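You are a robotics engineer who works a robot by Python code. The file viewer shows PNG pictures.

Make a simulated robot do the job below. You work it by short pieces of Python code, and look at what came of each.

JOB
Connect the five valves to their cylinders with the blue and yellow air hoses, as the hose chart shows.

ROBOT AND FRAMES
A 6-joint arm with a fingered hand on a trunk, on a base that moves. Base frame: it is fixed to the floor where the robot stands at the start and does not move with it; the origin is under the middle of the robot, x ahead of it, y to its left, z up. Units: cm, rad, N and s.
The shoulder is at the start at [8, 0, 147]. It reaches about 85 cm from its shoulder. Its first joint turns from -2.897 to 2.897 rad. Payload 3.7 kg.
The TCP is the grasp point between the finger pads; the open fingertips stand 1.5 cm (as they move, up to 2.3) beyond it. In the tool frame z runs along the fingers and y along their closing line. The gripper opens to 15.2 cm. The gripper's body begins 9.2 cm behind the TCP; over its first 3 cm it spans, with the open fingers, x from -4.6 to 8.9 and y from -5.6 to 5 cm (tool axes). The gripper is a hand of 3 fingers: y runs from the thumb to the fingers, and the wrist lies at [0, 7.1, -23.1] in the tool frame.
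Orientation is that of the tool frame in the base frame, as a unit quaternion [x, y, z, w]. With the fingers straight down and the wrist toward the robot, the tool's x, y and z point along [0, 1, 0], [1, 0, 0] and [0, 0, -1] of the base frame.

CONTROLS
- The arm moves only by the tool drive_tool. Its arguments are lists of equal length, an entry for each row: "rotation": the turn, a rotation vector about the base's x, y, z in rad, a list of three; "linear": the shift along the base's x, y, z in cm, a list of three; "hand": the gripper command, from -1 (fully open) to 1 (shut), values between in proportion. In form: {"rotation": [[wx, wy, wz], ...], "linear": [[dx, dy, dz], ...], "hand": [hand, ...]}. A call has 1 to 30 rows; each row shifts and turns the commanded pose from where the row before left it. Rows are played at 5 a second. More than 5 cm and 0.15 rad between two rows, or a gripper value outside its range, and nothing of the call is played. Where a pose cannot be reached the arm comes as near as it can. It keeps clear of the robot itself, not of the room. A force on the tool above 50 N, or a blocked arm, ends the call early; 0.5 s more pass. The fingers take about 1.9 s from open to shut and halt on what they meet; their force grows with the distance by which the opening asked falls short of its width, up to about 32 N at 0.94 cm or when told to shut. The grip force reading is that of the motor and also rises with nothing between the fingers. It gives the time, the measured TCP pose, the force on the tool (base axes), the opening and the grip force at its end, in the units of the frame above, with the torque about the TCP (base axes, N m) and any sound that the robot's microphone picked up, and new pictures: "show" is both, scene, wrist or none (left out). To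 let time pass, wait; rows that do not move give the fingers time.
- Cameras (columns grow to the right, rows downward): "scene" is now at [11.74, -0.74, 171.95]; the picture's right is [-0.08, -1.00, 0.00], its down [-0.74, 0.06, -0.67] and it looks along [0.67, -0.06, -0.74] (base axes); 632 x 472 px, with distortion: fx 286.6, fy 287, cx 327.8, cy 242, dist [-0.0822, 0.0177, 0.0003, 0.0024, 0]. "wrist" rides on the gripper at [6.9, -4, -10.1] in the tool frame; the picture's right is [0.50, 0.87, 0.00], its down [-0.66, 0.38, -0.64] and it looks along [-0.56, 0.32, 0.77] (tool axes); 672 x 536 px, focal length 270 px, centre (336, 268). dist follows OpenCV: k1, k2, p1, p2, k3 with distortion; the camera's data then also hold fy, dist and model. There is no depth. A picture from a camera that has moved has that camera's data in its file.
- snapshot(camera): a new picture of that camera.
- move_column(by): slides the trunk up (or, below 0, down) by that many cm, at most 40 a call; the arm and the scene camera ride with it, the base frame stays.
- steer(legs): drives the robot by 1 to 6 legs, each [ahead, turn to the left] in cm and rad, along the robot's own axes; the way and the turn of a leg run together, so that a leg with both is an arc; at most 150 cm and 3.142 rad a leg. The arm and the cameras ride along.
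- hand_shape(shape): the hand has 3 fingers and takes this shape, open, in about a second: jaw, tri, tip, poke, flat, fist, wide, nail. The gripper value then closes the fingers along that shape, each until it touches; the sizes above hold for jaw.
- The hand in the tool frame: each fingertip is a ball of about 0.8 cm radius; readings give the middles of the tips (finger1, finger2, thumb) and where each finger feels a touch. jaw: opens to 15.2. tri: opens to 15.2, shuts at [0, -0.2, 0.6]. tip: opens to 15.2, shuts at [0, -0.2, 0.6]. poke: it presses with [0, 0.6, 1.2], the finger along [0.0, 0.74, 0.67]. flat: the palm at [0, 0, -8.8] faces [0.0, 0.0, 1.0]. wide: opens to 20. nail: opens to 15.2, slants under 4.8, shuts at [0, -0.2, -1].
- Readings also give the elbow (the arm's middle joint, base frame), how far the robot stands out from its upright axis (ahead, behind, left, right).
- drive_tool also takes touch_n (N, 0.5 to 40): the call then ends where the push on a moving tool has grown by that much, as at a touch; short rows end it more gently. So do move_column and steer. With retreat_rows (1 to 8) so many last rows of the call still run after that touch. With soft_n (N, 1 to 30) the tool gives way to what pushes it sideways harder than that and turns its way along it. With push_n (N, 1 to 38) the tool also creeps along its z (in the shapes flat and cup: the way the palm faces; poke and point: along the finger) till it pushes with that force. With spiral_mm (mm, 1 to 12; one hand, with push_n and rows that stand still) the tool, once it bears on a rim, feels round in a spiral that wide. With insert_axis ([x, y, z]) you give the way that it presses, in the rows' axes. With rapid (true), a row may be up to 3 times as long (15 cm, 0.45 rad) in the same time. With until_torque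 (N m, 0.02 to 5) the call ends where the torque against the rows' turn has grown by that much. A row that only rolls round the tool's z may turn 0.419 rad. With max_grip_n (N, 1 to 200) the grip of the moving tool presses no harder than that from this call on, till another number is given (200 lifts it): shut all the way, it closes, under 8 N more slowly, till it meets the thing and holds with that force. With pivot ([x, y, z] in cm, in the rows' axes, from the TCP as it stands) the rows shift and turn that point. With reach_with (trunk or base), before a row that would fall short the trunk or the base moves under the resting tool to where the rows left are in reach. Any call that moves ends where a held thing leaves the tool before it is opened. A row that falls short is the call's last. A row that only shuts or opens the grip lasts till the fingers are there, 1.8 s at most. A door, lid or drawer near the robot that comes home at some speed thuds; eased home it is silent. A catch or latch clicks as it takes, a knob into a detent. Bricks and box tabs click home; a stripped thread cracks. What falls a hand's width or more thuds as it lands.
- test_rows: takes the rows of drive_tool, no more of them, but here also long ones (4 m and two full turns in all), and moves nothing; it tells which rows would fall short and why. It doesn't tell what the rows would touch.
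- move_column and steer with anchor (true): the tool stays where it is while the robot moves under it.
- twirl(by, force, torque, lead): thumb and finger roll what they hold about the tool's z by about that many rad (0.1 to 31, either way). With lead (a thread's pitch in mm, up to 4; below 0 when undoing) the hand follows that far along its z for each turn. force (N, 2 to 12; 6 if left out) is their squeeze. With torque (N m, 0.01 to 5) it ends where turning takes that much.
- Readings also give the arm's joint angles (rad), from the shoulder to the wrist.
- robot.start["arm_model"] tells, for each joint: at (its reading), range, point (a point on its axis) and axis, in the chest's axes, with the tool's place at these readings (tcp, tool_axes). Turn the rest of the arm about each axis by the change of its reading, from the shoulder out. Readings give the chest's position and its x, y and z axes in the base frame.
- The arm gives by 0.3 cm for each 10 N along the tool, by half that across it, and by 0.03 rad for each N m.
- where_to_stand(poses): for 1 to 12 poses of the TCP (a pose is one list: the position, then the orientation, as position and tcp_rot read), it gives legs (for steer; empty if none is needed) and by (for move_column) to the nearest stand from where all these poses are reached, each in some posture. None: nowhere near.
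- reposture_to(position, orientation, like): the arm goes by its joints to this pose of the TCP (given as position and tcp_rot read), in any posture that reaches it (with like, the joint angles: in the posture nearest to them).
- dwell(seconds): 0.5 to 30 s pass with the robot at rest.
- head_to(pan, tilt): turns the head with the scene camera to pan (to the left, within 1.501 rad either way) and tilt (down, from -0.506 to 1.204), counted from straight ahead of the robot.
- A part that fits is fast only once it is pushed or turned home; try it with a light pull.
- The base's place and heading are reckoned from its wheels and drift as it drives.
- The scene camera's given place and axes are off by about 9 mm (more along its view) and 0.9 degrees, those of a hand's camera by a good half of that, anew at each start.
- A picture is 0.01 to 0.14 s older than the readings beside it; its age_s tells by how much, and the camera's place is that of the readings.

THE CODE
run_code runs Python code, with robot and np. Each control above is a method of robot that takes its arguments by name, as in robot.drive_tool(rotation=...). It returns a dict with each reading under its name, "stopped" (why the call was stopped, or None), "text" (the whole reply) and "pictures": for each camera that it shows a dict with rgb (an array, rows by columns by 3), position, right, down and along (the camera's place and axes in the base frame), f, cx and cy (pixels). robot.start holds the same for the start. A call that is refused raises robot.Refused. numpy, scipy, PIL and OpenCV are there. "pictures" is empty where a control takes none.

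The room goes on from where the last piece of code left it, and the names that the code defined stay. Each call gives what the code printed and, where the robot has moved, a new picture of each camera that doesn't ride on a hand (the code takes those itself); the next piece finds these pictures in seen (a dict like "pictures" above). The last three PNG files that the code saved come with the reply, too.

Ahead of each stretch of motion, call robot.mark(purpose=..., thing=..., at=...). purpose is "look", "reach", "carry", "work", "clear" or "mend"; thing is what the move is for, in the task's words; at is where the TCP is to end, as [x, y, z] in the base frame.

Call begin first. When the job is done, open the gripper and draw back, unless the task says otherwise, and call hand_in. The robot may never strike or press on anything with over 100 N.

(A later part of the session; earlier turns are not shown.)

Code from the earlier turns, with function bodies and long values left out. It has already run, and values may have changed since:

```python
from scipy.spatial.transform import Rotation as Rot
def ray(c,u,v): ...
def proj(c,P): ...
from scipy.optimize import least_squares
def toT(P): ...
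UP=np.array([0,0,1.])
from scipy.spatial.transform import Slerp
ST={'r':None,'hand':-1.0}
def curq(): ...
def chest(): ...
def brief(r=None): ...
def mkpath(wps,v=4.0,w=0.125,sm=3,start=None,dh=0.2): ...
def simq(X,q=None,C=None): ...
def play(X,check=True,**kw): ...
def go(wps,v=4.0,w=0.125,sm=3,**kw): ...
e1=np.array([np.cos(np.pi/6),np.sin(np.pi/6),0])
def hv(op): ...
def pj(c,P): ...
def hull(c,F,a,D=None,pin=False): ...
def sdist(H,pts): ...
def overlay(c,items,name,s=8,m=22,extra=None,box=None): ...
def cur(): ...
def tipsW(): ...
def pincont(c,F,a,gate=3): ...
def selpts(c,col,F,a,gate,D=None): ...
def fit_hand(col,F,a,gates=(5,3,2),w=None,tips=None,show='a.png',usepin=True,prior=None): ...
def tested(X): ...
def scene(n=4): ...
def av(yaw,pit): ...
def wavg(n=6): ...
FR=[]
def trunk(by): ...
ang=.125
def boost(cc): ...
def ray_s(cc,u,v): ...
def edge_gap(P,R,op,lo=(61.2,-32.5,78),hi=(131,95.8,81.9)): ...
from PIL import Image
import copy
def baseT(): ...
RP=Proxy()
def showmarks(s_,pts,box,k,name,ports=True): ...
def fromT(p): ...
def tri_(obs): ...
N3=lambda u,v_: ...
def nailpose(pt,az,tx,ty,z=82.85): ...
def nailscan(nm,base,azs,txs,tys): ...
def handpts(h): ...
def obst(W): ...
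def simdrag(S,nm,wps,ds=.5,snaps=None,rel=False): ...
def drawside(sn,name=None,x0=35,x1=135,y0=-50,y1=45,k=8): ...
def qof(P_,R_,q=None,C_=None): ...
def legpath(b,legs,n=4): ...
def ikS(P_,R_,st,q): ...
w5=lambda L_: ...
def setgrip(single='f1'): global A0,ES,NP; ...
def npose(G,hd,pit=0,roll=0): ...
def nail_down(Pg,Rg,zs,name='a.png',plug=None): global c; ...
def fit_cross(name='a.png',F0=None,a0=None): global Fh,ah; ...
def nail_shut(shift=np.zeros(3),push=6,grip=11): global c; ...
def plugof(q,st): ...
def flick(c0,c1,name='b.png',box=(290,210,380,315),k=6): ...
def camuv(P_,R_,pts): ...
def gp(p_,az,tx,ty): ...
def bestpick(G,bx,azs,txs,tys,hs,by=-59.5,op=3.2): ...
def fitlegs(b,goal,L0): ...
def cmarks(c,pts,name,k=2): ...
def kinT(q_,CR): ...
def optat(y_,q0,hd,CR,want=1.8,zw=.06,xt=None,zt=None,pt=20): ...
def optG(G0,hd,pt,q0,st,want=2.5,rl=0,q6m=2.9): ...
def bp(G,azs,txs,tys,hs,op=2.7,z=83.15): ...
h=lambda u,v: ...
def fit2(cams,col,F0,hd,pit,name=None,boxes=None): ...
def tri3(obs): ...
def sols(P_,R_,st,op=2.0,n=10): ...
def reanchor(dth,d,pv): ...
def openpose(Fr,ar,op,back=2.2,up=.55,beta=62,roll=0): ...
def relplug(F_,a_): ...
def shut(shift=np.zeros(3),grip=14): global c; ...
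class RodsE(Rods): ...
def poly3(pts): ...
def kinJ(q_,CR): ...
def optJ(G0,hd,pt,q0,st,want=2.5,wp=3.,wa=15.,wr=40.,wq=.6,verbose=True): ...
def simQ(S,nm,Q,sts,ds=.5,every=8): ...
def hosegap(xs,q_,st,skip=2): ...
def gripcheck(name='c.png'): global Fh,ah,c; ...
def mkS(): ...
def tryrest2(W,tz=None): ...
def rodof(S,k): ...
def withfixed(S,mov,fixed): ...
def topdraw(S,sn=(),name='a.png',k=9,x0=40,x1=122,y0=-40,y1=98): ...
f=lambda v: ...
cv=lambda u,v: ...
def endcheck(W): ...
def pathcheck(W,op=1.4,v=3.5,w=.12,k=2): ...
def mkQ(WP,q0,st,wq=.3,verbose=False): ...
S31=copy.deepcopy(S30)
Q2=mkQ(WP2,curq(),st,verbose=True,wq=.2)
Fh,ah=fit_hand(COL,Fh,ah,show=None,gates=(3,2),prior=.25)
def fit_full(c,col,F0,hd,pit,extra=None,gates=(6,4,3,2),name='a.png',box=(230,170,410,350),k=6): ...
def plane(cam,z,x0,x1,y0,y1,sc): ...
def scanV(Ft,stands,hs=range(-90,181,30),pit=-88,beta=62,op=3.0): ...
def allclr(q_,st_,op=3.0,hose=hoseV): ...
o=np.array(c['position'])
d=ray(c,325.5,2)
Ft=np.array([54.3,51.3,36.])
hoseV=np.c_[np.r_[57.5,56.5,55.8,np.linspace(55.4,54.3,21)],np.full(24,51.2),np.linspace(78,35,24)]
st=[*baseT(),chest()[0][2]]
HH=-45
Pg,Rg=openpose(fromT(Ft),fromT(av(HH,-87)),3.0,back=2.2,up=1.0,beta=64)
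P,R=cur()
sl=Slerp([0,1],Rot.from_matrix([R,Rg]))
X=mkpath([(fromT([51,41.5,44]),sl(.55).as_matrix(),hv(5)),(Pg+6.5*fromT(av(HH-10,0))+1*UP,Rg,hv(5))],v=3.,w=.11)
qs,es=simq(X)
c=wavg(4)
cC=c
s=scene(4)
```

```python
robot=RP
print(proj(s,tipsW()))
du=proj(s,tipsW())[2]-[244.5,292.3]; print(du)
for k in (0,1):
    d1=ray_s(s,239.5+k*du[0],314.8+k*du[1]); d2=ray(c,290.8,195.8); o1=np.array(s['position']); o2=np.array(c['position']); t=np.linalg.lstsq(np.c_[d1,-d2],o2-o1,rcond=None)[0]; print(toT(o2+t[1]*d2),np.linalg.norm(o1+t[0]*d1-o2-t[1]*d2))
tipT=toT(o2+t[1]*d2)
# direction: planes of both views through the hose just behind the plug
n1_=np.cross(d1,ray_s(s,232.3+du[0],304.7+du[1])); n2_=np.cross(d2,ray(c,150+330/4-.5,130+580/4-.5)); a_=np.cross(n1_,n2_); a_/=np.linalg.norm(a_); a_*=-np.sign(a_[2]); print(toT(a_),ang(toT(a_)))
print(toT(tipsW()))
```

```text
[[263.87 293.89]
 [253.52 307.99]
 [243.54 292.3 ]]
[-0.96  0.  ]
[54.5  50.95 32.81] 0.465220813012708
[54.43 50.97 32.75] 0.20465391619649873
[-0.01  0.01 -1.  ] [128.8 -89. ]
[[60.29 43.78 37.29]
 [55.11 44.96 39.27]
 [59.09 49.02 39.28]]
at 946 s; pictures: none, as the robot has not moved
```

```python
robot=RP
Ft=tipT+[0,0,1.3]; F0=fromT(Ft); a0=fromT(av(HH,-89.5))
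Pg,Rg=openpose(F0,a0,3.0,back=2.2,up=1.0,beta=65); print(sols(Pg,Rg,st))
hd_=fromT(av(HH,0))
robot.mark(purpose="mend",thing="the hanging plug of the yellow hose",at=Pg.tolist())
r=go([(Pg+4*hd_+.3*UP,Rg,hv(4.6)),(Pg+1.2*hd_,Rg,hv(4.0),1.2)],v=2.,sm=2); brief(); c=wavg(4); cD=c
ex_=lambda v:np.r_[(pj(cC,fromT(v[:3]+1.3*av(*np.degrees(v[3:]))))[0]-[290.8,195.8])*.7]
overlay(boost(c),[(F0,a0)],'a.png',6,box=(230,170,410,350))
```

```text
[([-0.45, 0.18, 1.41, 0.92, -1.22, 2.29], 18.0)]
t 947.2 stop None P [65.365, 36.026, 36.22] F [0.7, 0.4, -0.1] w 4.18 ff 0.0 q [-0.419, 0.178, 0.0, 1.401, 0.92, -1.239, 2.271] chest z 92.01
   fingertips [[2.39, 1.36, 0.54], [-2.49, 1.4, 0.59], [-0.07, -2.77, 0.6]]
   joints allow a turn about the tool's z of [0.524, -1.571]
at 947 s; pictures: scene, a.png
```

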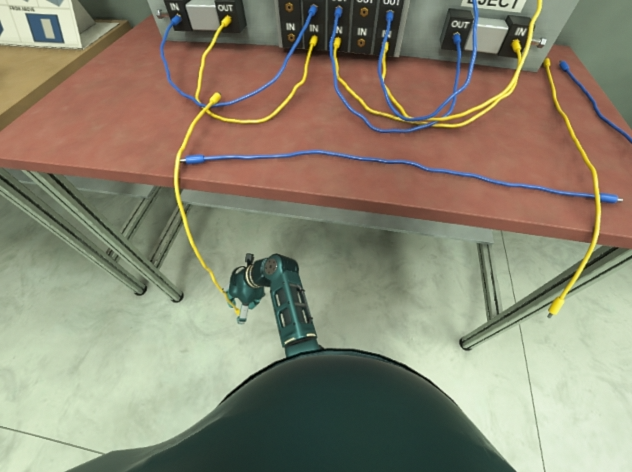

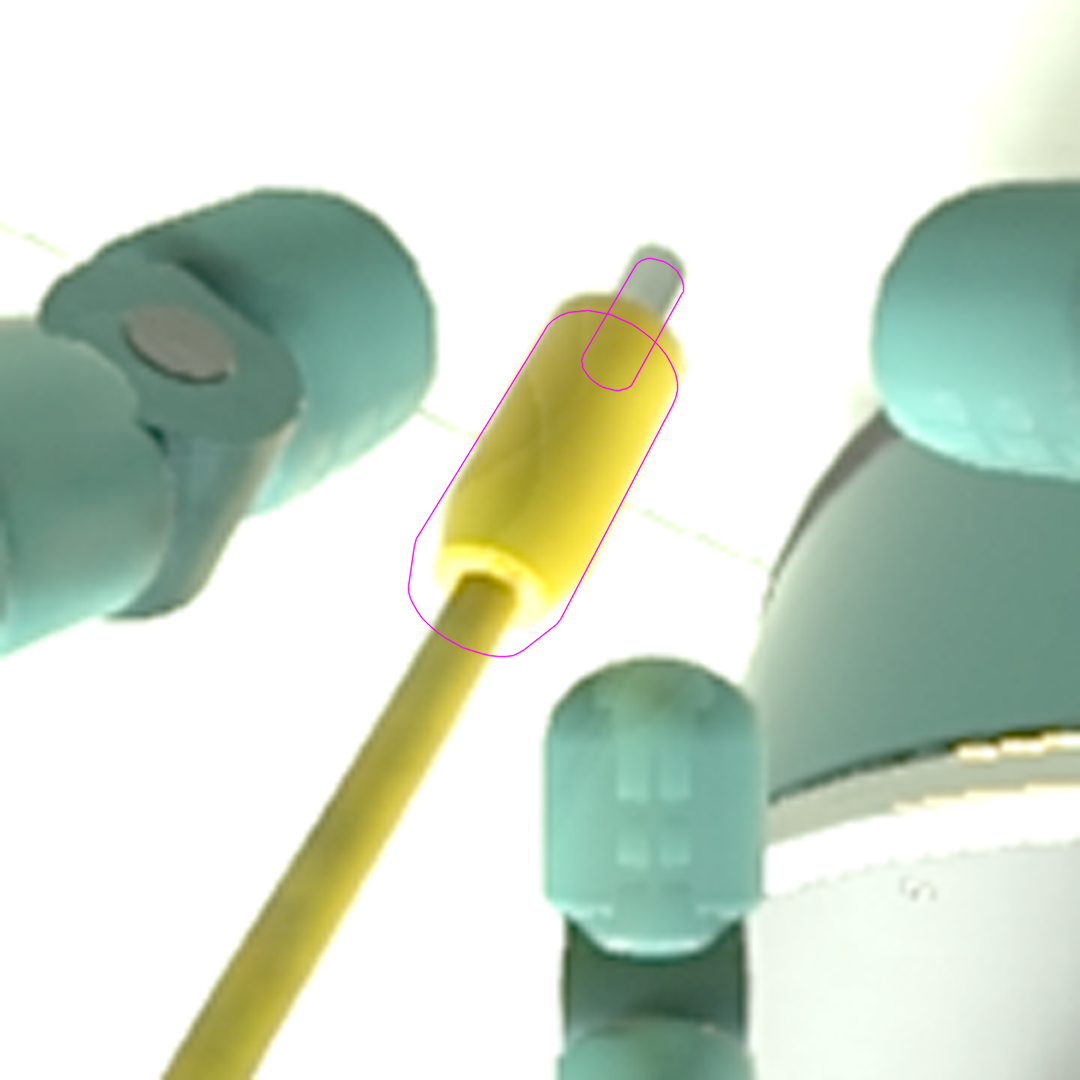

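```python
robot=RP
print(tri_([(cC,(290.6,196.3)),(cD,(230+657/6-.5,170+265/6-.5))]))
def fitV(c,col,F0,extra=None,sd=.06,gates=(5,3,2),name='a.png',a0=np.array([0,0,-1.])):
    un=lambda v:(fromT(v[:3]),fromT((a0+[v[3],v[4],0])/np.linalg.norm(a0+[v[3],v[4],0]))); v=np.r_[F0,0,0]
    for g in gates:
        q=selpts(c,col,*un(v),g); qp=pincont(c,*un(v),min(g,3))
        def rs(v):
            o=[sdist(hull(c,*un(v))[1],q)*.5,v[3:]/sd]
            if len(qp): o.append(sdist(hull(c,*un(v),pin=True)[1],qp)*.5)
            if extra: o.append(extra(*un(v)))
            return np.concatenate(o)
        v=least_squares(rs,v,loss='soft_l1',f_scale=.6).x
    print(v.round(2),len(q),len(qp)); overlay(boost(c),[(*un(v),np.r_[q,qp] if len(qp) else q)],name,6,box=(230,170,410,350)); return un(v)
F1,a1=fitV(cD,'Y',Ft,extra=lambda F_,a_:(pj(cC,F_+1.3*a_)[0]-[290.6,196.3])*1.5); relplug(F1,a1)
```

```text
(array([54.18, 51.09, 32.46]), [np.float64(0.06), np.float64(0.06)])
[53.89 51.05 33.4   0.    0.02] 104 25
left -0.22 up -0.25 back 2.83 beta 66.6 skew 0.9
at 947 s; pictures: a.png
```

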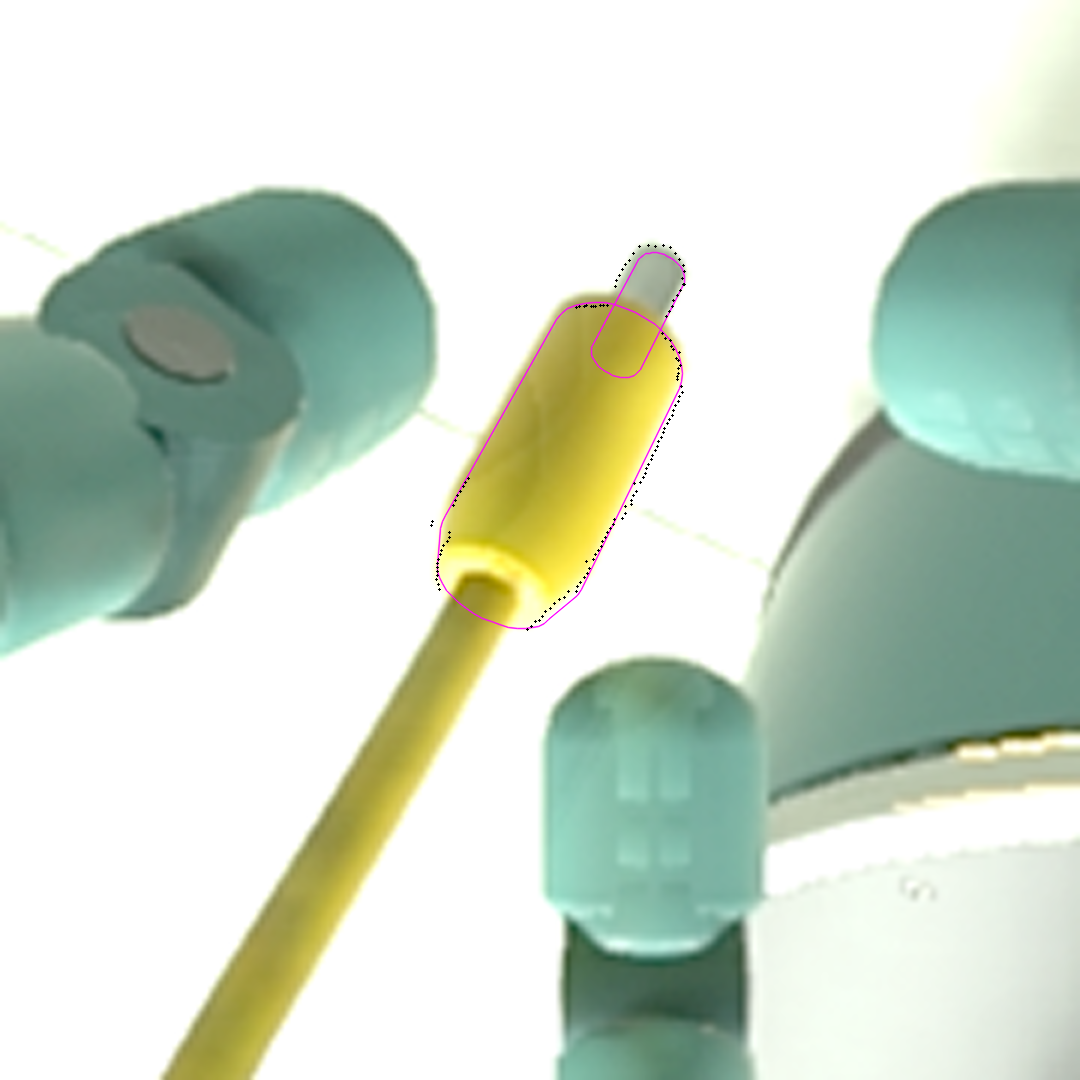

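```python
robot=RP
F1=fromT([54.15,51.05,33.72]); a1=fromT(av(HH,-90.8))
Pg,Rg=openpose(F1,a0,2.5,back=2.1,up=1.1,beta=65)
r=go([(Pg,Rg,hv(2.5))],v=.8,sm=1); brief(); c=wavg(4); cE=c
F2,a2=fitV(cE,'Y',toT(F1),extra=lambda F_,a_:np.r_[(pj(cC,F_+1.3*a_)[0]-[290.6,196.3])*1.5,(pj(cD,F_+1.3*a_)[0]-[339,213.7])*1.5,toT(F_-F1)[2]/.1]); relplug(F2,a2); relplug(F1,a2)
```

```text
t 948.3 stop None P [64.438, 37.442, 35.93] F [0.5, 0.2, -1.0] w 2.62 ff 0.0 q [-0.459, 0.162, 0.0, 1.41, 0.923, -1.203, 2.286] chest z 92.01
   fingertips [[1.13, 0.71, 0.29], [-1.34, 0.72, 0.33], [-0.01, -1.71, 0.38]]
   touch [[0.52, 0.22, 0.52], None, [-0.2, -0.96, 0.32]]
   joints allow a turn about the tool's z of [0.524, -1.745]
[54.17 51.02 33.75  0.    0.03] 0 5
left -0.16 up 0.96 back 2.2 beta 66.6 skew 1.0
left -0.16 up 0.92 back 2.23 beta 66.6 skew 1.0
at 949 s; pictures: scene, a.png
```

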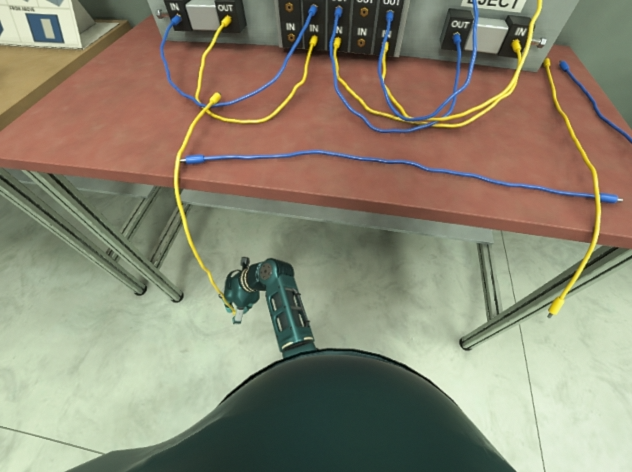

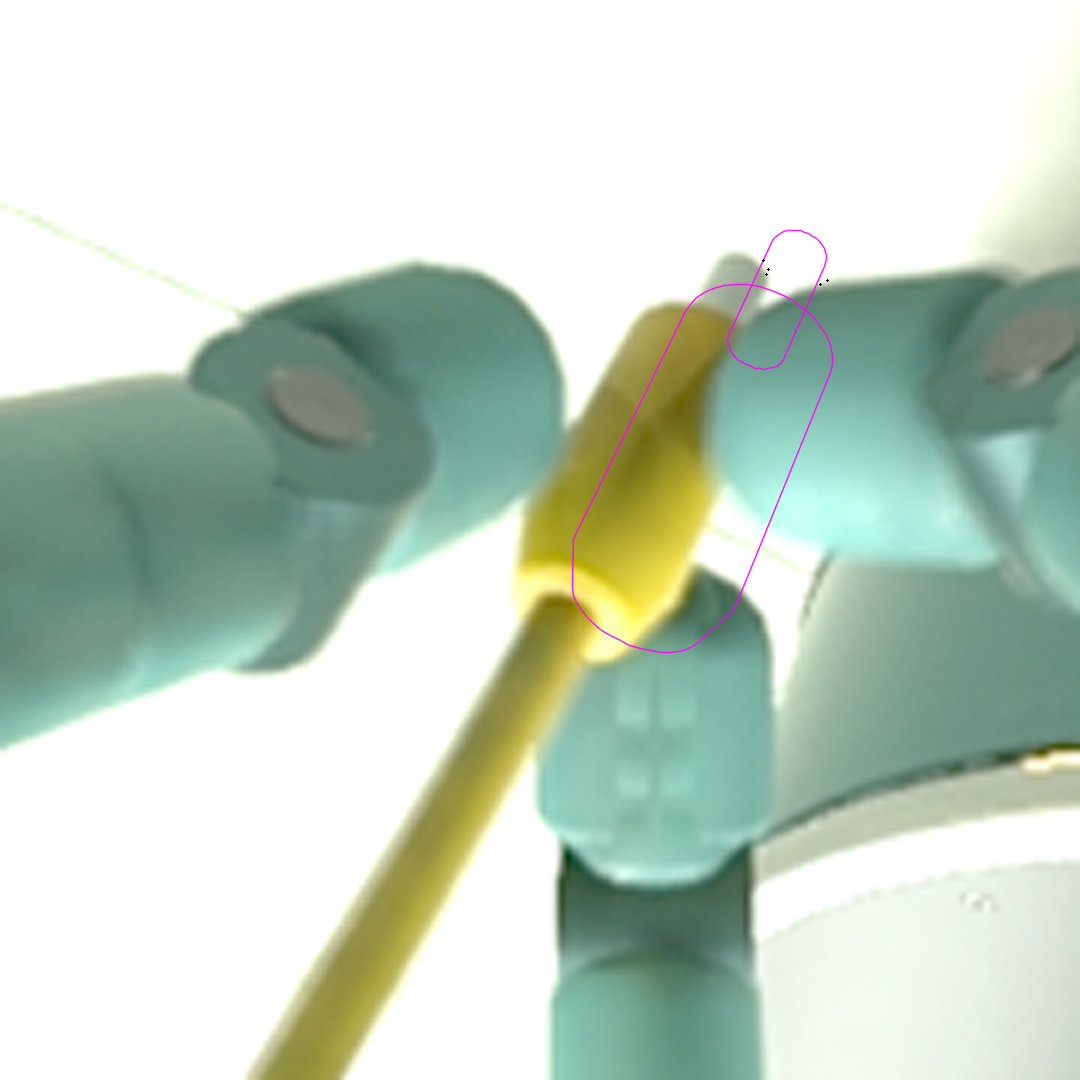

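```python
robot=RP
c=wavg(1); cE=c; overlay(boost(c),[(F1,a2)],'a.png',6,box=(230,170,410,350))
c=wavg(1); overlay(boost(c),[(F1,a2)],'b.png',6,box=(230,170,410,350))
```

```text
at 949 s; pictures: a.png, b.png
```

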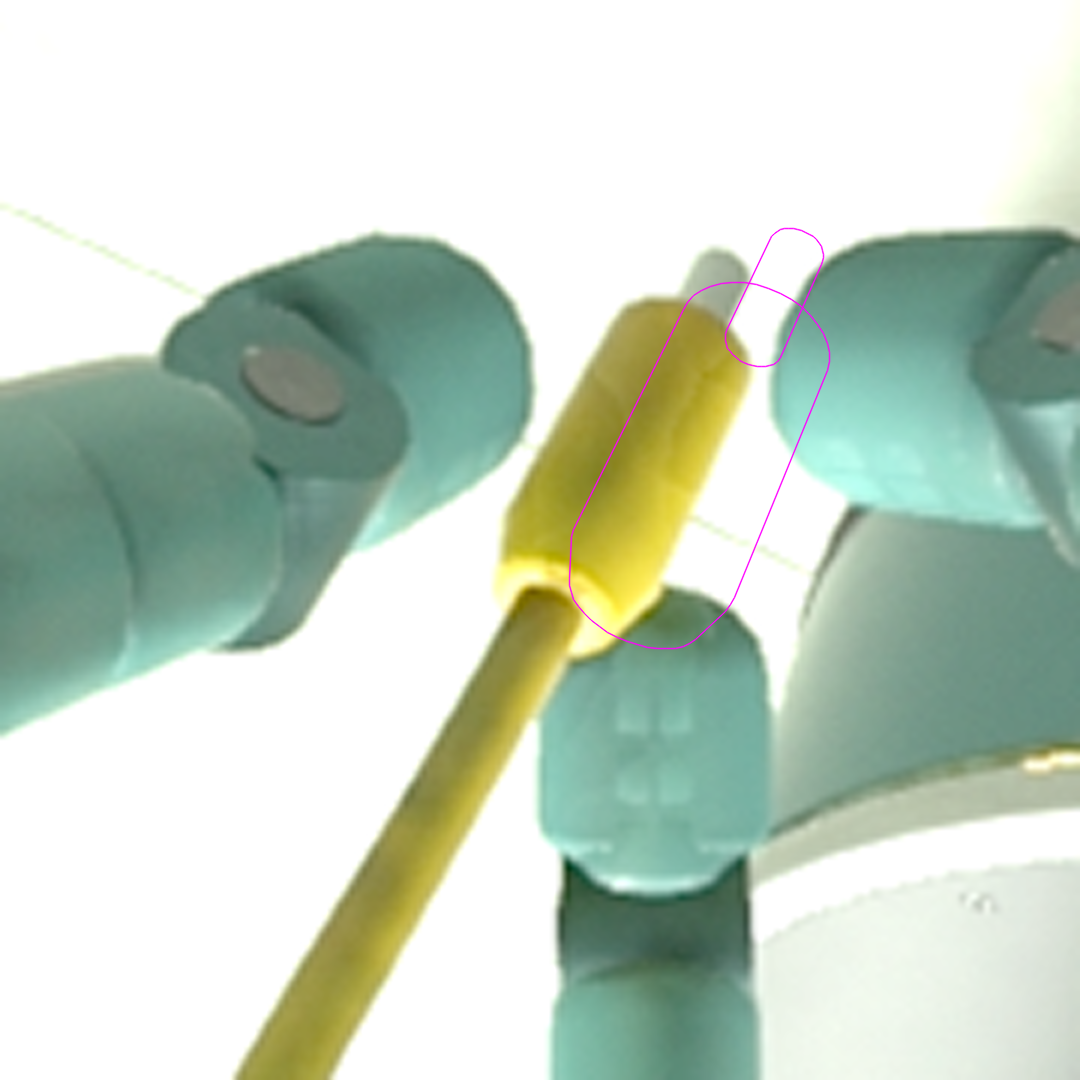

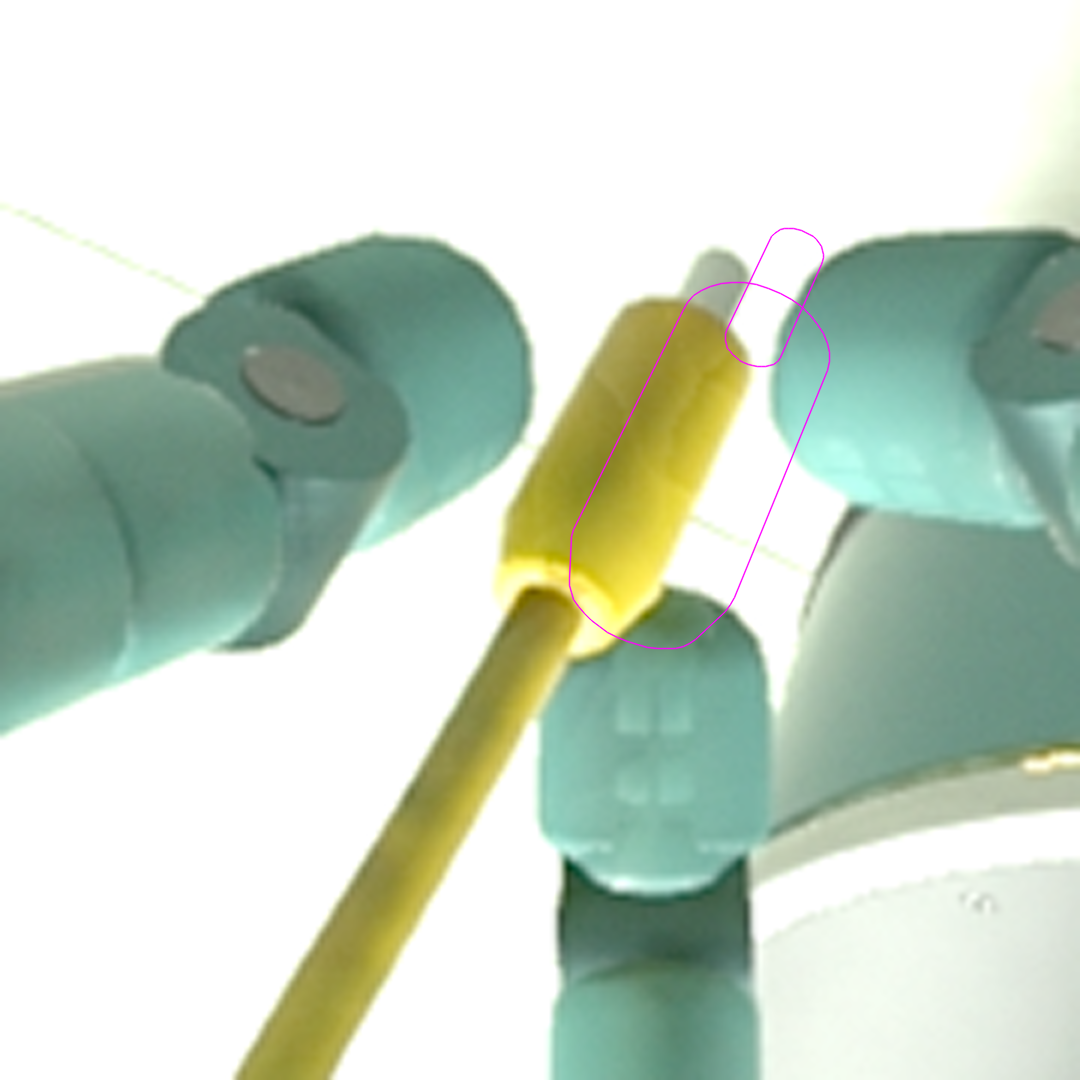

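```python
robot=RP
c=wavg(3); ST['r']['fingertips']
o=np.array(c['position']); d=ray(c,230+720/6-.5,170+272/6-.5); tp_=toT(o+d*(32.42-o[2])/d[2]); print(tp_)
P,R=cur(); G=P+R@np.array([-.866*1.05,-.5*1.05,.6])
for sg in (.03,10):
    F2,a2=fitV(c,'Y',tp_+[0,0,1.3],extra=lambda F_,a_:np.r_[(toT(F_)[2]-33.72)/sg])
    u_=R@e1; u_-=a2*(a2@u_); u_/=np.linalg.norm(u_); l_=np.cross(u_,a2); print('left',((F2-G)@l_).round(2),'up',((F2-G)@u_).round(2),'back',((F2-G)@a2).round(2))
```

```text
[53.48 51.67 32.42]
[53.5  51.61 33.66 -0.    0.03] 102 26
left -0.13 up 0.37 back 2.18
[53.11 51.66 33.28  0.07  0.03] 100 27
left -0.51 up -0.05 back 2.54
at 949 s; pictures: a.png
```

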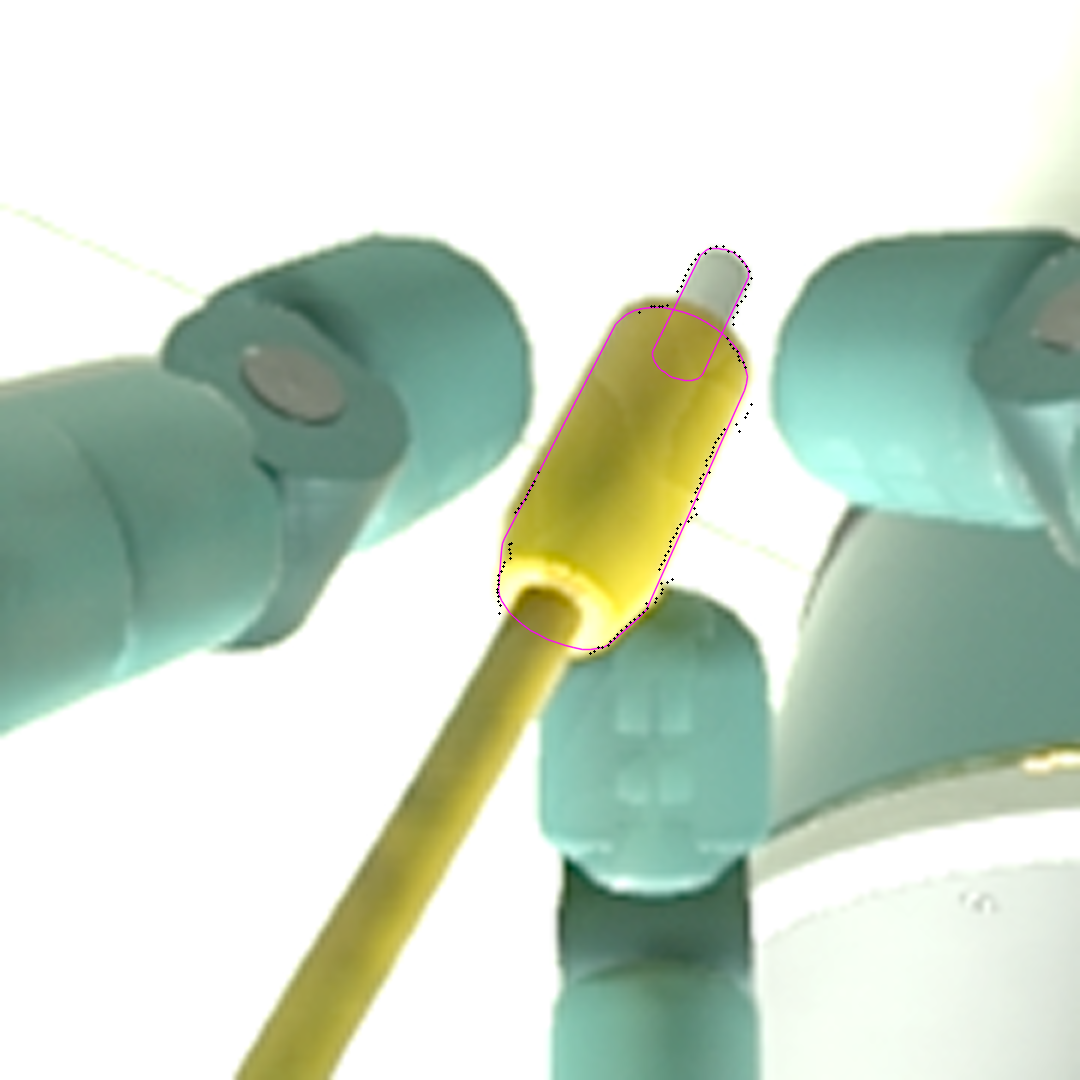

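```python
robot=RP
F2=fromT([53.5,51.61,33.68])
Pg,Rg=openpose(F2,a0,2.5,back=2.15,up=.8,beta=60); print(toT(Pg-cur()[0]))
r=go([(Pg,Rg,hv(2.5))],v=.4,w=.05,sm=1); brief(); c=wavg(3)
o=np.array(c['position'])
F3,a3=fitV(c,'Y',toT(F2),extra=lambda F_,a_:np.r_[(toT(F_)[2]-33.72)/.03],gates=(14,9,5,3,2)); relplug(F3,a3)
```

```text
[-0.41  0.28 -0.13]
t 949.6 stop None P [64.146, 37.89, 35.93] F [-0.4, -0.2, 0.5] w 2.51 ff 0.0 q [-0.429, 0.183, 0.0, 1.333, 1.018, -1.216, 2.25] chest z 92.01
   fingertips [[1.69, 0.98, 0.62], [-1.79, 1.02, 0.57], [-0.01, -2.14, 0.67]]
   joints allow a turn about the tool's z of [0.524, -2.443]
[53.4  51.75 33.56  0.03  0.05] 98 26
left -0.19 up 0.74 back 2.29 beta 61.2 skew 3.6
at 950 s; pictures: scene, a.png
```

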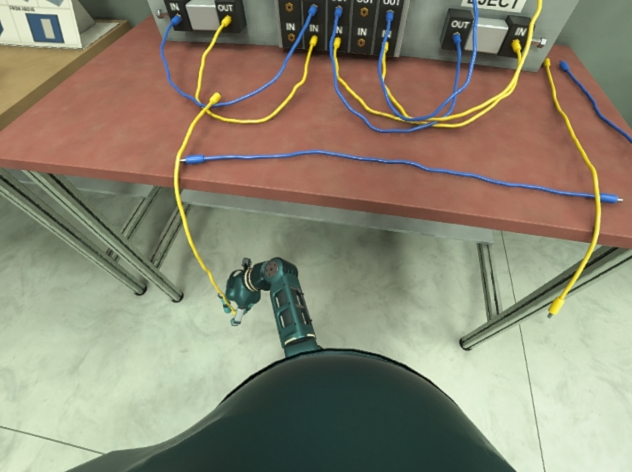

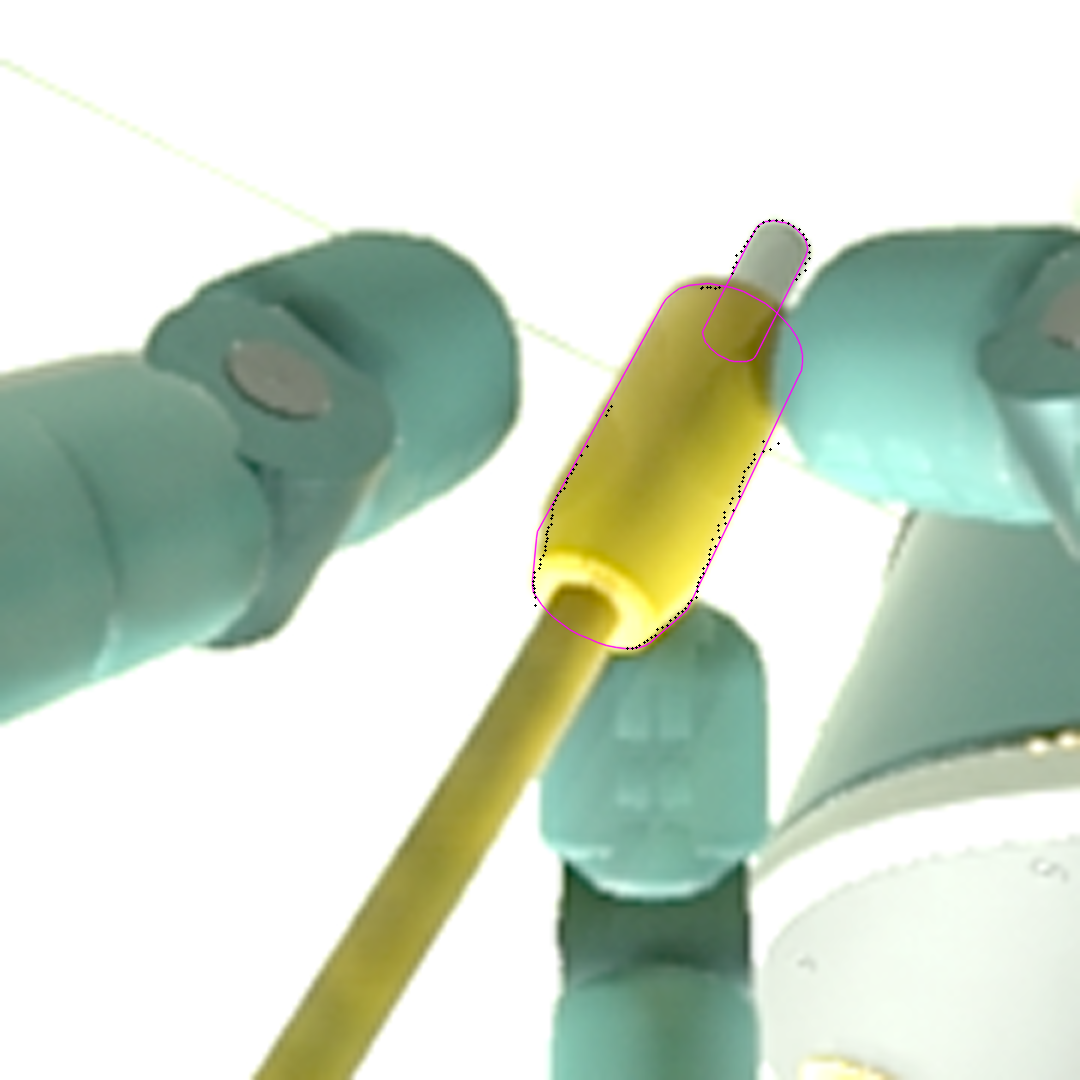

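```python
robot=RP
l_,u_,G=relplug(F3,a3); COL='Y'
shut(-.15*u_-.08*l_+.12*a3)
```

```text
left -0.19 up 0.74 back 2.29 beta 61.2 skew 3.6
t 951.1 stop None P [63.936, 37.89, 35.82] F [-0.9, -0.4, 0.5] w 1.08 ff 9.4 q [-0.433, 0.18, 0.0, 1.337, 1.016, -1.211, 2.25] chest z 92.01
   mean force [-0.01, -0.15, -0.17]
   fingertips [[1.0, 0.55, 0.66], [-0.85, 0.4, 0.66], [0.01, -1.71, 0.53]]
   touch [[0.67, 0.13, 0.73], [-0.42, -0.04, 0.47], [-0.03, -1.12, 0.6]]
   joints allow a turn about the tool's z of [0.524, -2.443]
inhand F [ 0.48 -0.26  1.91] a [0.24 0.11 0.97] beta 74.9 lat 1.2 d [1.22 1.29 1.29] back [0.99 1.45 1.61] n 47 21 rms 0.43
d23 2.28 offset(touch) 0.21 offset(fit) 0.61 top 1.14 True
world [53.52 52.28 34.01] [130.96 -75.6 ]
back [0.99 1.45 1.61] beta 74.9 skew 1.2
at 951 s; pictures: scene, a.png
```

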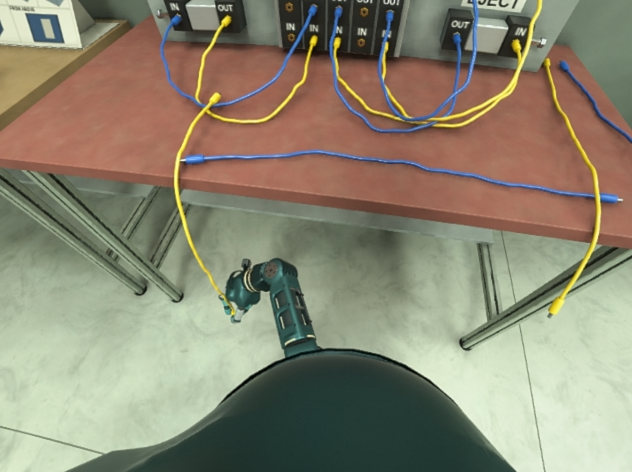

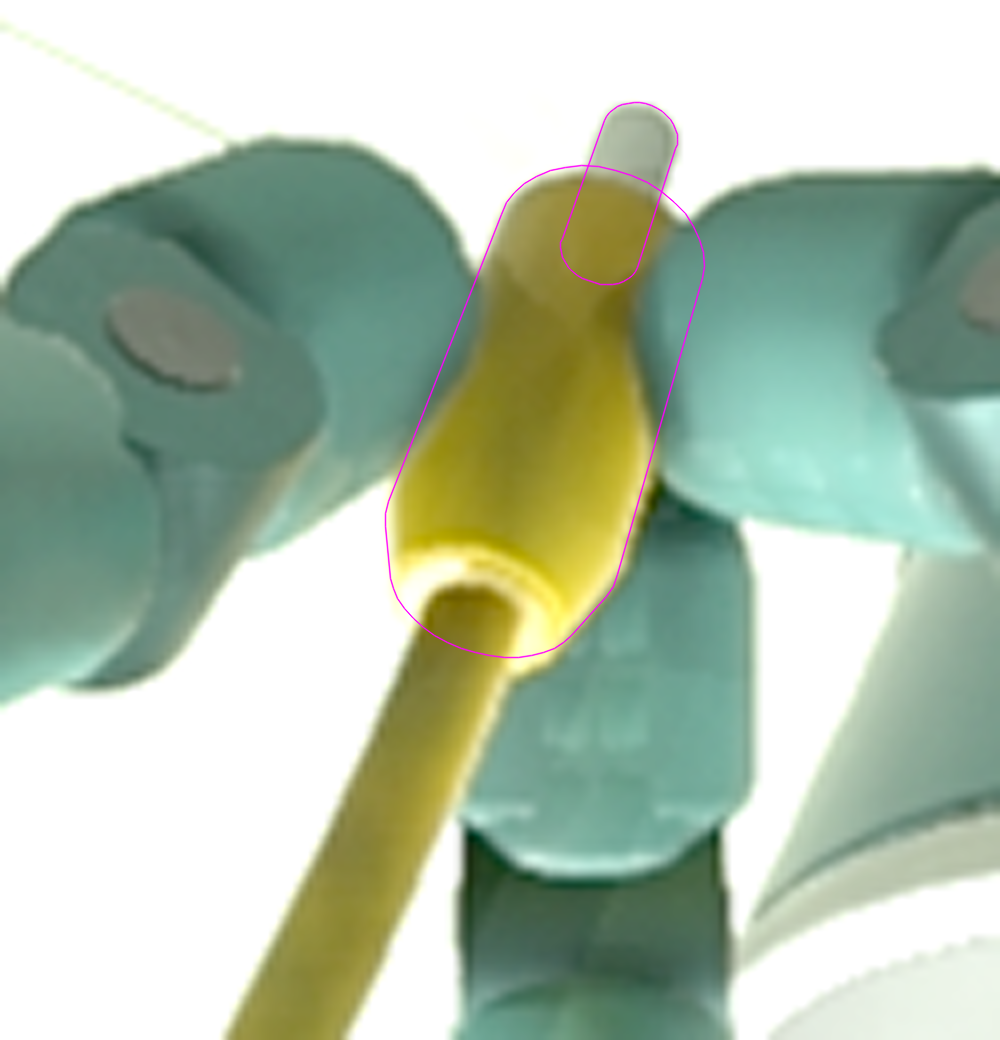

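```python
robot=RP
def offs(t=None,F_=None,a_=None):
    t=np.array(ST['r']['fingertips']) if t is None else np.array(t); F_=Fh if F_ is None else F_; a_=ah if a_ is None else a_
    p_=t-F_; p_=p_-np.outer(p_@a_,a_); o=[]
    for i,j,k in ((1,2,0),(0,2,1),(0,1,2)):
        d=p_[j]-p_[i]; d/=np.linalg.norm(d); n_=p_[k]-p_[i]; n_-=d*(n_@d); n_/=np.linalg.norm(n_); o.append(-p_[i]@n_)
    return np.round(o,2)
print(offs())
for i in (24,28,29,37,38,46,47,61,62,67,68,73,74,80,81,87,88): f_=FR[i]; print(i,f_['lbl'],offs(f_['r']['fingertips'],f_['Fh'],f_['ah']))
c=wavg(3); Fh,ah=fit_hand(COL,Fh,ah,show='a.png',gates=(3,2),prior=.25); print(offs())
```

```text
[0.61 0.38 0.88]
24 tripod [0.53 0.73 0.61]
28 in [0.53 0.68 0.66]
29 home [0.51 0.73 0.61]
37 in [0.46 0.83 0.66]
38 home [0.51 0.71 0.59]
46 in [0.19 0.81 0.87]
47 home [-0.08  0.88  0.97]
61 in [0.49 0.44 0.95]
62 home [0.46 0.33 0.87]
67 in [0.28 0.82 0.69]
68 home [0.27 0.81 0.67]
73 in [0.6  0.65 0.59]
74 home [0.56 0.58 0.65]
80 in [0.53 0.73 0.59]
81 home [0.53 0.75 0.44]
87 in [0.52 0.63 0.68]
88 home [0.42 0.71 0.63]
inhand F [ 0.49 -0.26  1.9 ] a [0.24 0.11 0.97] beta 74.9 lat 1.2 d [1.22 1.3  1.29] back [0.99 1.44 1.6 ] n 46 21 rms 0.41
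[0.61 0.37 0.88]
at 951 s; pictures: a.png
```

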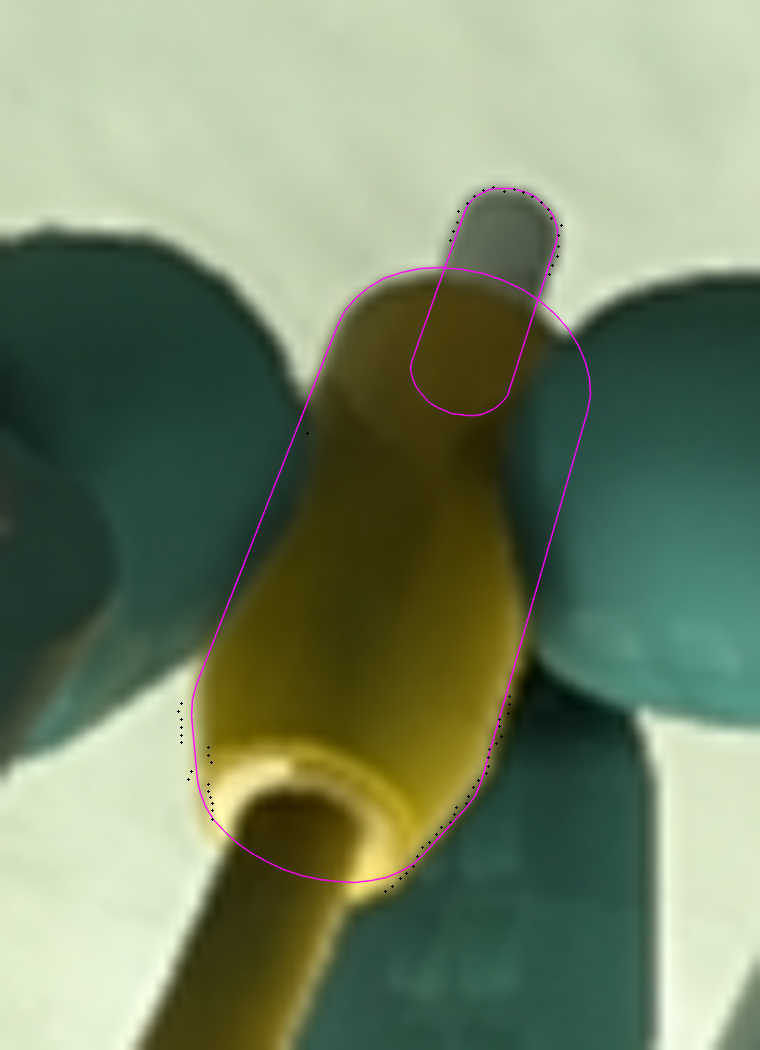

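```python
robot=RP
st0=[44.98,21.71,2.33,131.83]
Fh_,ah_=Fh.copy(),ah.copy()
Fh,ah=np.array([-.11,-.03,2.41]),np.array([.24,.15,.959]); ah/=np.linalg.norm(ah)
def cross_y(x_): 
    i=np.where((x_[:-1,0]-61.5)*(x_[1:,0]-61.5)<0)[0]
    return [round(float(x_[k,1]),1) for k in i]
import io,contextlib
for mu in (.5,.4):
    MU=mu; S_=copy.deepcopy(S31)
    with contextlib.redirect_stdout(io.StringIO()): sn_=simQ(S_,'YaL',Q2,[st0]*len(Q2))
    print(mu,[cross_y(x_) for x_ in sn_[4:]],S_.pose('YaR')[0].round(1),ang(S_.pose('YaR')[1]).round(0))
Fh,ah=Fh_,ah_; MU=.45
for st_ in ((44.5,21.6,2.3,112),(44.5,21.6,2.3,120),(30,21.6,2.3,116)):
    for F_,pit in (((54.5,64,61),-82),((54.5,66,68),-70)): print(F_,pit); scanV(np.array(F_),[st_],hs=range(100,200,20),pit=pit,beta=60)
```

```text
0.5 [[83.1], [78.3], [71.3], [66.1], [63.5]] [54.8 68.4 63.5] [148. -78.]
0.4 [[83.0], [77.3], [68.8], [61.4], [59.8]] [55.1 62.7 61. ] [152. -82.]
(54.5, 64, 61) -82
(44.5, 21.6, 2.3, 112)
(54.5, 66, 68) -70
(44.5, 21.6, 2.3, 112)
(54.5, 64, 61) -82
(44.5, 21.6, 2.3, 120)
(54.5, 66, 68) -70
(44.5, 21.6, 2.3, 120)
(54.5, 64, 61) -82
(30, 21.6, 2.3, 116)
    (180, [-1.44, 0.64, 0.78, -0.77, -1.99, -0.6], 10.0)
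(54.5, 66, 68) -70
(30, 21.6, 2.3, 116)
at 951 s; pictures: none, as the robot has not moved
```

```python
robot=RP
MU=.43
def scanH(F_,stands,hs,pit,beta=60,op=3.0,hd0=None):
    for st_ in stands:
        o=[]
        for h_ in hs:
            if hd0 is None: Pg,Rg=openpose(fromT(np.array(F_,float)),fromT(av(h_,pit)),op,back=2.2,up=1.0,beta=beta)
            else: Pg,Rg=openpose(fromT(np.array(F_,float)),fromT(av(hd0,pit)),op,back=2.2,up=1.0,beta=beta,roll=h_)
            ss=sols(Pg,Rg,st_,op)
            if ss: o.append((h_,ss[0][0],ss[0][1],float(edge_gap(Pg,Rg,op)[0])))
        if o: print(st_); [print('   ',x) for x in o]
for F_,pit in (((55,63,61),-82),((54.5,63,69),-68)):
    print('==',F_,pit)
    scanH(F_,[(x,21.6,2.3,z) for x in (44.5,30) for z in (100,106,112,118)],(-60,-30,0,30),pit,hd0=155)
```

```text
== (55, 63, 61) -82
(44.5, 21.6, 2.3, 112)
    (-60, [-1.81, 0.24, 1.58, -0.96, -1.99, -0.99], 6.0, 6.03)
(44.5, 21.6, 2.3, 118)
    (-60, [-1.81, 0.24, 1.36, -0.89, -1.85, -0.8], 6.7, 6.03)
(30, 21.6, 2.3, 100)
    (-60, [-1.42, 0.32, 1.94, -1.01, -1.94, -1.6], 9.2, 6.03)
(30, 21.6, 2.3, 106)
    (-60, [-1.42, 0.25, 1.81, -0.95, -1.82, -1.41], 9.2, 6.03)
(30, 21.6, 2.3, 112)
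    (-60, [-1.42, 0.2, 1.64, -0.92, -1.69, -1.23], 9.2, 6.03)
(30, 21.6, 2.3, 118)
    (-60, [-1.42, 0.2, 1.42, -0.91, -1.56, -1.05], 9.2, 6.03)
    (-30, [-1.43, 0.49, 0.98, -0.8, -1.91, -0.65], 9.9, 6.91)
== (54.5, 63, 69) -68
(44.5, 21.6, 2.3, 118)
    (-60, [-1.71, 0.17, 1.83, -0.76, -1.98, -1.03], 5.3, 2.05)
(30, 21.6, 2.3, 112)
    (-60, [-1.28, 0.25, 1.96, -0.7, -1.89, -1.47], 7.6, 2.05)
(30, 21.6, 2.3, 118)
    (-60, [-1.28, 0.18, 1.81, -0.67, -1.72, -1.33], 7.6, 2.05)
at 951 s; pictures: none, as the robot has not moved
```

```python
robot=RP
for F_,pit in (((55,63,61),-82),((55,68,64),-77)):
    print('==',F_,pit)
    scanH(F_,[(x,21.6,2.3,z) for x in (44.5,38) for z in (112,118,124)],(-130,-110,-90,-75),pit,hd0=155)
```

```text
== (55, 63, 61) -82
(44.5, 21.6, 2.3, 112)
    (-130, [-1.41, -0.17, 1.97, -0.29, -0.79, -2.13], 0.4, -0.42)
    (-110, [-1.62, -0.12, 1.95, -0.73, -1.13, -1.59], 2.9, 2.66)
    (-90, [-1.76, 0.0, 1.86, -0.91, -1.52, -1.31], 3.9, 4.09)
    (-75, [-1.81, 0.12, 1.74, -0.96, -1.78, -1.15], 4.9, 5.15)
(44.5, 21.6, 2.3, 118)
    (-130, [-1.41, -0.16, 1.74, -0.38, -0.57, -2.02], 0.5, -0.42)
    (-110, [-1.62, -0.12, 1.73, -0.82, -0.97, -1.41], 2.8, 2.66)
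    (-90, [-1.76, -0.0, 1.64, -0.93, -1.38, -1.13], 4.2, 4.09)
    (-75, [-1.81, 0.11, 1.52, -0.93, -1.64, -0.97], 5.3, 5.15)
(44.5, 21.6, 2.3, 124)
    (-130, [-1.41, -0.12, 1.47, -0.59, -0.37, -1.78], 0.5, -0.42)
    (-110, [-1.62, -0.08, 1.46, -0.97, -0.82, -1.18], 2.8, 2.66)
    (-90, [-1.76, 0.03, 1.37, -0.98, -1.24, -0.93], 5.8, 4.09)
    (-75, [-1.81, 0.15, 1.24, -0.93, -1.5, -0.77], 7.8, 5.15)
(38, 21.6, 2.3, 112)
    (-130, [-1.15, -0.12, 1.93, 0.03, -0.76, -2.48], 0.4, -0.42)
    (-110, [-1.37, -0.11, 1.95, -0.55, -0.98, -1.82], 2.8, 2.66)
    (-90, [-1.54, -0.02, 1.88, -0.83, -1.36, -1.45], 5.9, 4.09)
    (-75, [-1.61, 0.09, 1.78, -0.92, -1.63, -1.27], 7.8, 5.15)
(38, 21.6, 2.3, 118)
    (-130, [-1.15, -0.12, 1.7, 0.03, -0.53, -2.5], 0.4, -0.42)
    (-110, [-1.37, -0.11, 1.72, -0.66, -0.8, -1.65], 2.9, 2.66)
    (-90, [-1.54, -0.03, 1.66, -0.88, -1.21, -1.27], 5.8, 4.09)
    (-75, [-1.61, 0.08, 1.56, -0.92, -1.49, -1.09], 7.8, 5.15)
(38, 21.6, 2.3, 124)
    (-130, [-1.15, -0.07, 1.42, 0.06, -0.3, -2.52], 0.4, -0.42)
    (-110, [-1.37, -0.08, 1.45, -0.84, -0.62, -1.41], 2.8, 2.66)
    (-90, [-1.54, 0.01, 1.39, -0.96, -1.07, -1.07], 5.9, 4.09)
    (-75, [-1.61, 0.11, 1.28, -0.95, -1.35, -0.89], 7.8, 5.15)
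== (55, 68, 64) -77
(44.5, 21.6, 2.3, 112)
    (-130, [-1.37, -0.03, 1.92, -0.18, -0.84, -2.16], -1.3, -1.8)
    (-110, [-1.56, 0.02, 1.92, -0.6, -1.15, -1.67], 1.5, 0.32)
    (-90, [-1.68, 0.13, 1.82, -0.81, -1.51, -1.38], 4.5, 2.01)
    (-75, [-1.73, 0.24, 1.7, -0.88, -1.76, -1.21], 5.4, 3.21)
(44.5, 21.6, 2.3, 118)
    (-130, [-1.37, -0.04, 1.7, -0.23, -0.62, -2.1], -1.3, -1.8)
    (-110, [-1.56, -0.0, 1.71, -0.68, -0.97, -1.51], 1.5, 0.32)
    (-90, [-1.68, 0.11, 1.62, -0.83, -1.36, -1.21], 4.5, 2.01)
    (-75, [-1.73, 0.22, 1.5, -0.86, -1.62, -1.04], 5.9, 3.21)
(44.5, 21.6, 2.3, 124)
    (-130, [-1.37, -0.01, 1.44, -0.34, -0.4, -1.96], -1.1, -1.8)
    (-110, [-1.56, 0.02, 1.46, -0.81, -0.8, -1.31], 1.5, 0.32)
    (-90, [-1.68, 0.12, 1.38, -0.89, -1.21, -1.03], 4.5, 2.01)
    (-75, [-1.73, 0.24, 1.25, -0.87, -1.46, -0.86], 6.4, 3.21)
(38, 21.6, 2.3, 112)
    (-130, [-1.16, 0.02, 1.86, 0.08, -0.83, -2.44], -1.2, -1.8)
    (-110, [-1.34, 0.03, 1.9, -0.44, -1.05, -1.86], 1.5, 0.32)
    (-90, [-1.49, 0.12, 1.84, -0.72, -1.39, -1.51], 4.5, 2.01)
    (-75, [-1.56, 0.22, 1.73, -0.83, -1.64, -1.32], 6.4, 3.21)
(38, 21.6, 2.3, 118)
    (-130, [-1.16, 0.01, 1.65, 0.1, -0.6, -2.47], -1.3, -1.8)
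    (-110, [-1.34, 0.01, 1.69, -0.51, -0.85, -1.73], 1.5, 0.32)
    (-90, [-1.49, 0.1, 1.64, -0.76, -1.22, -1.35], 4.5, 2.01)
    (-75, [-1.56, 0.2, 1.53, -0.83, -1.49, -1.16], 6.4, 3.21)
(38, 21.6, 2.3, 124)
    (-130, [-1.16, 0.04, 1.38, 0.15, -0.37, -2.53], -1.4, -1.8)
    (-110, [-1.34, 0.03, 1.44, -0.65, -0.65, -1.54], 1.5, 0.32)
    (-90, [-1.49, 0.11, 1.39, -0.84, -1.06, -1.17], 4.5, 2.01)
    (-75, [-1.56, 0.22, 1.28, -0.86, -1.34, -0.98], 6.4, 3.21)
at 951 s; pictures: none, as the robot has not moved
```

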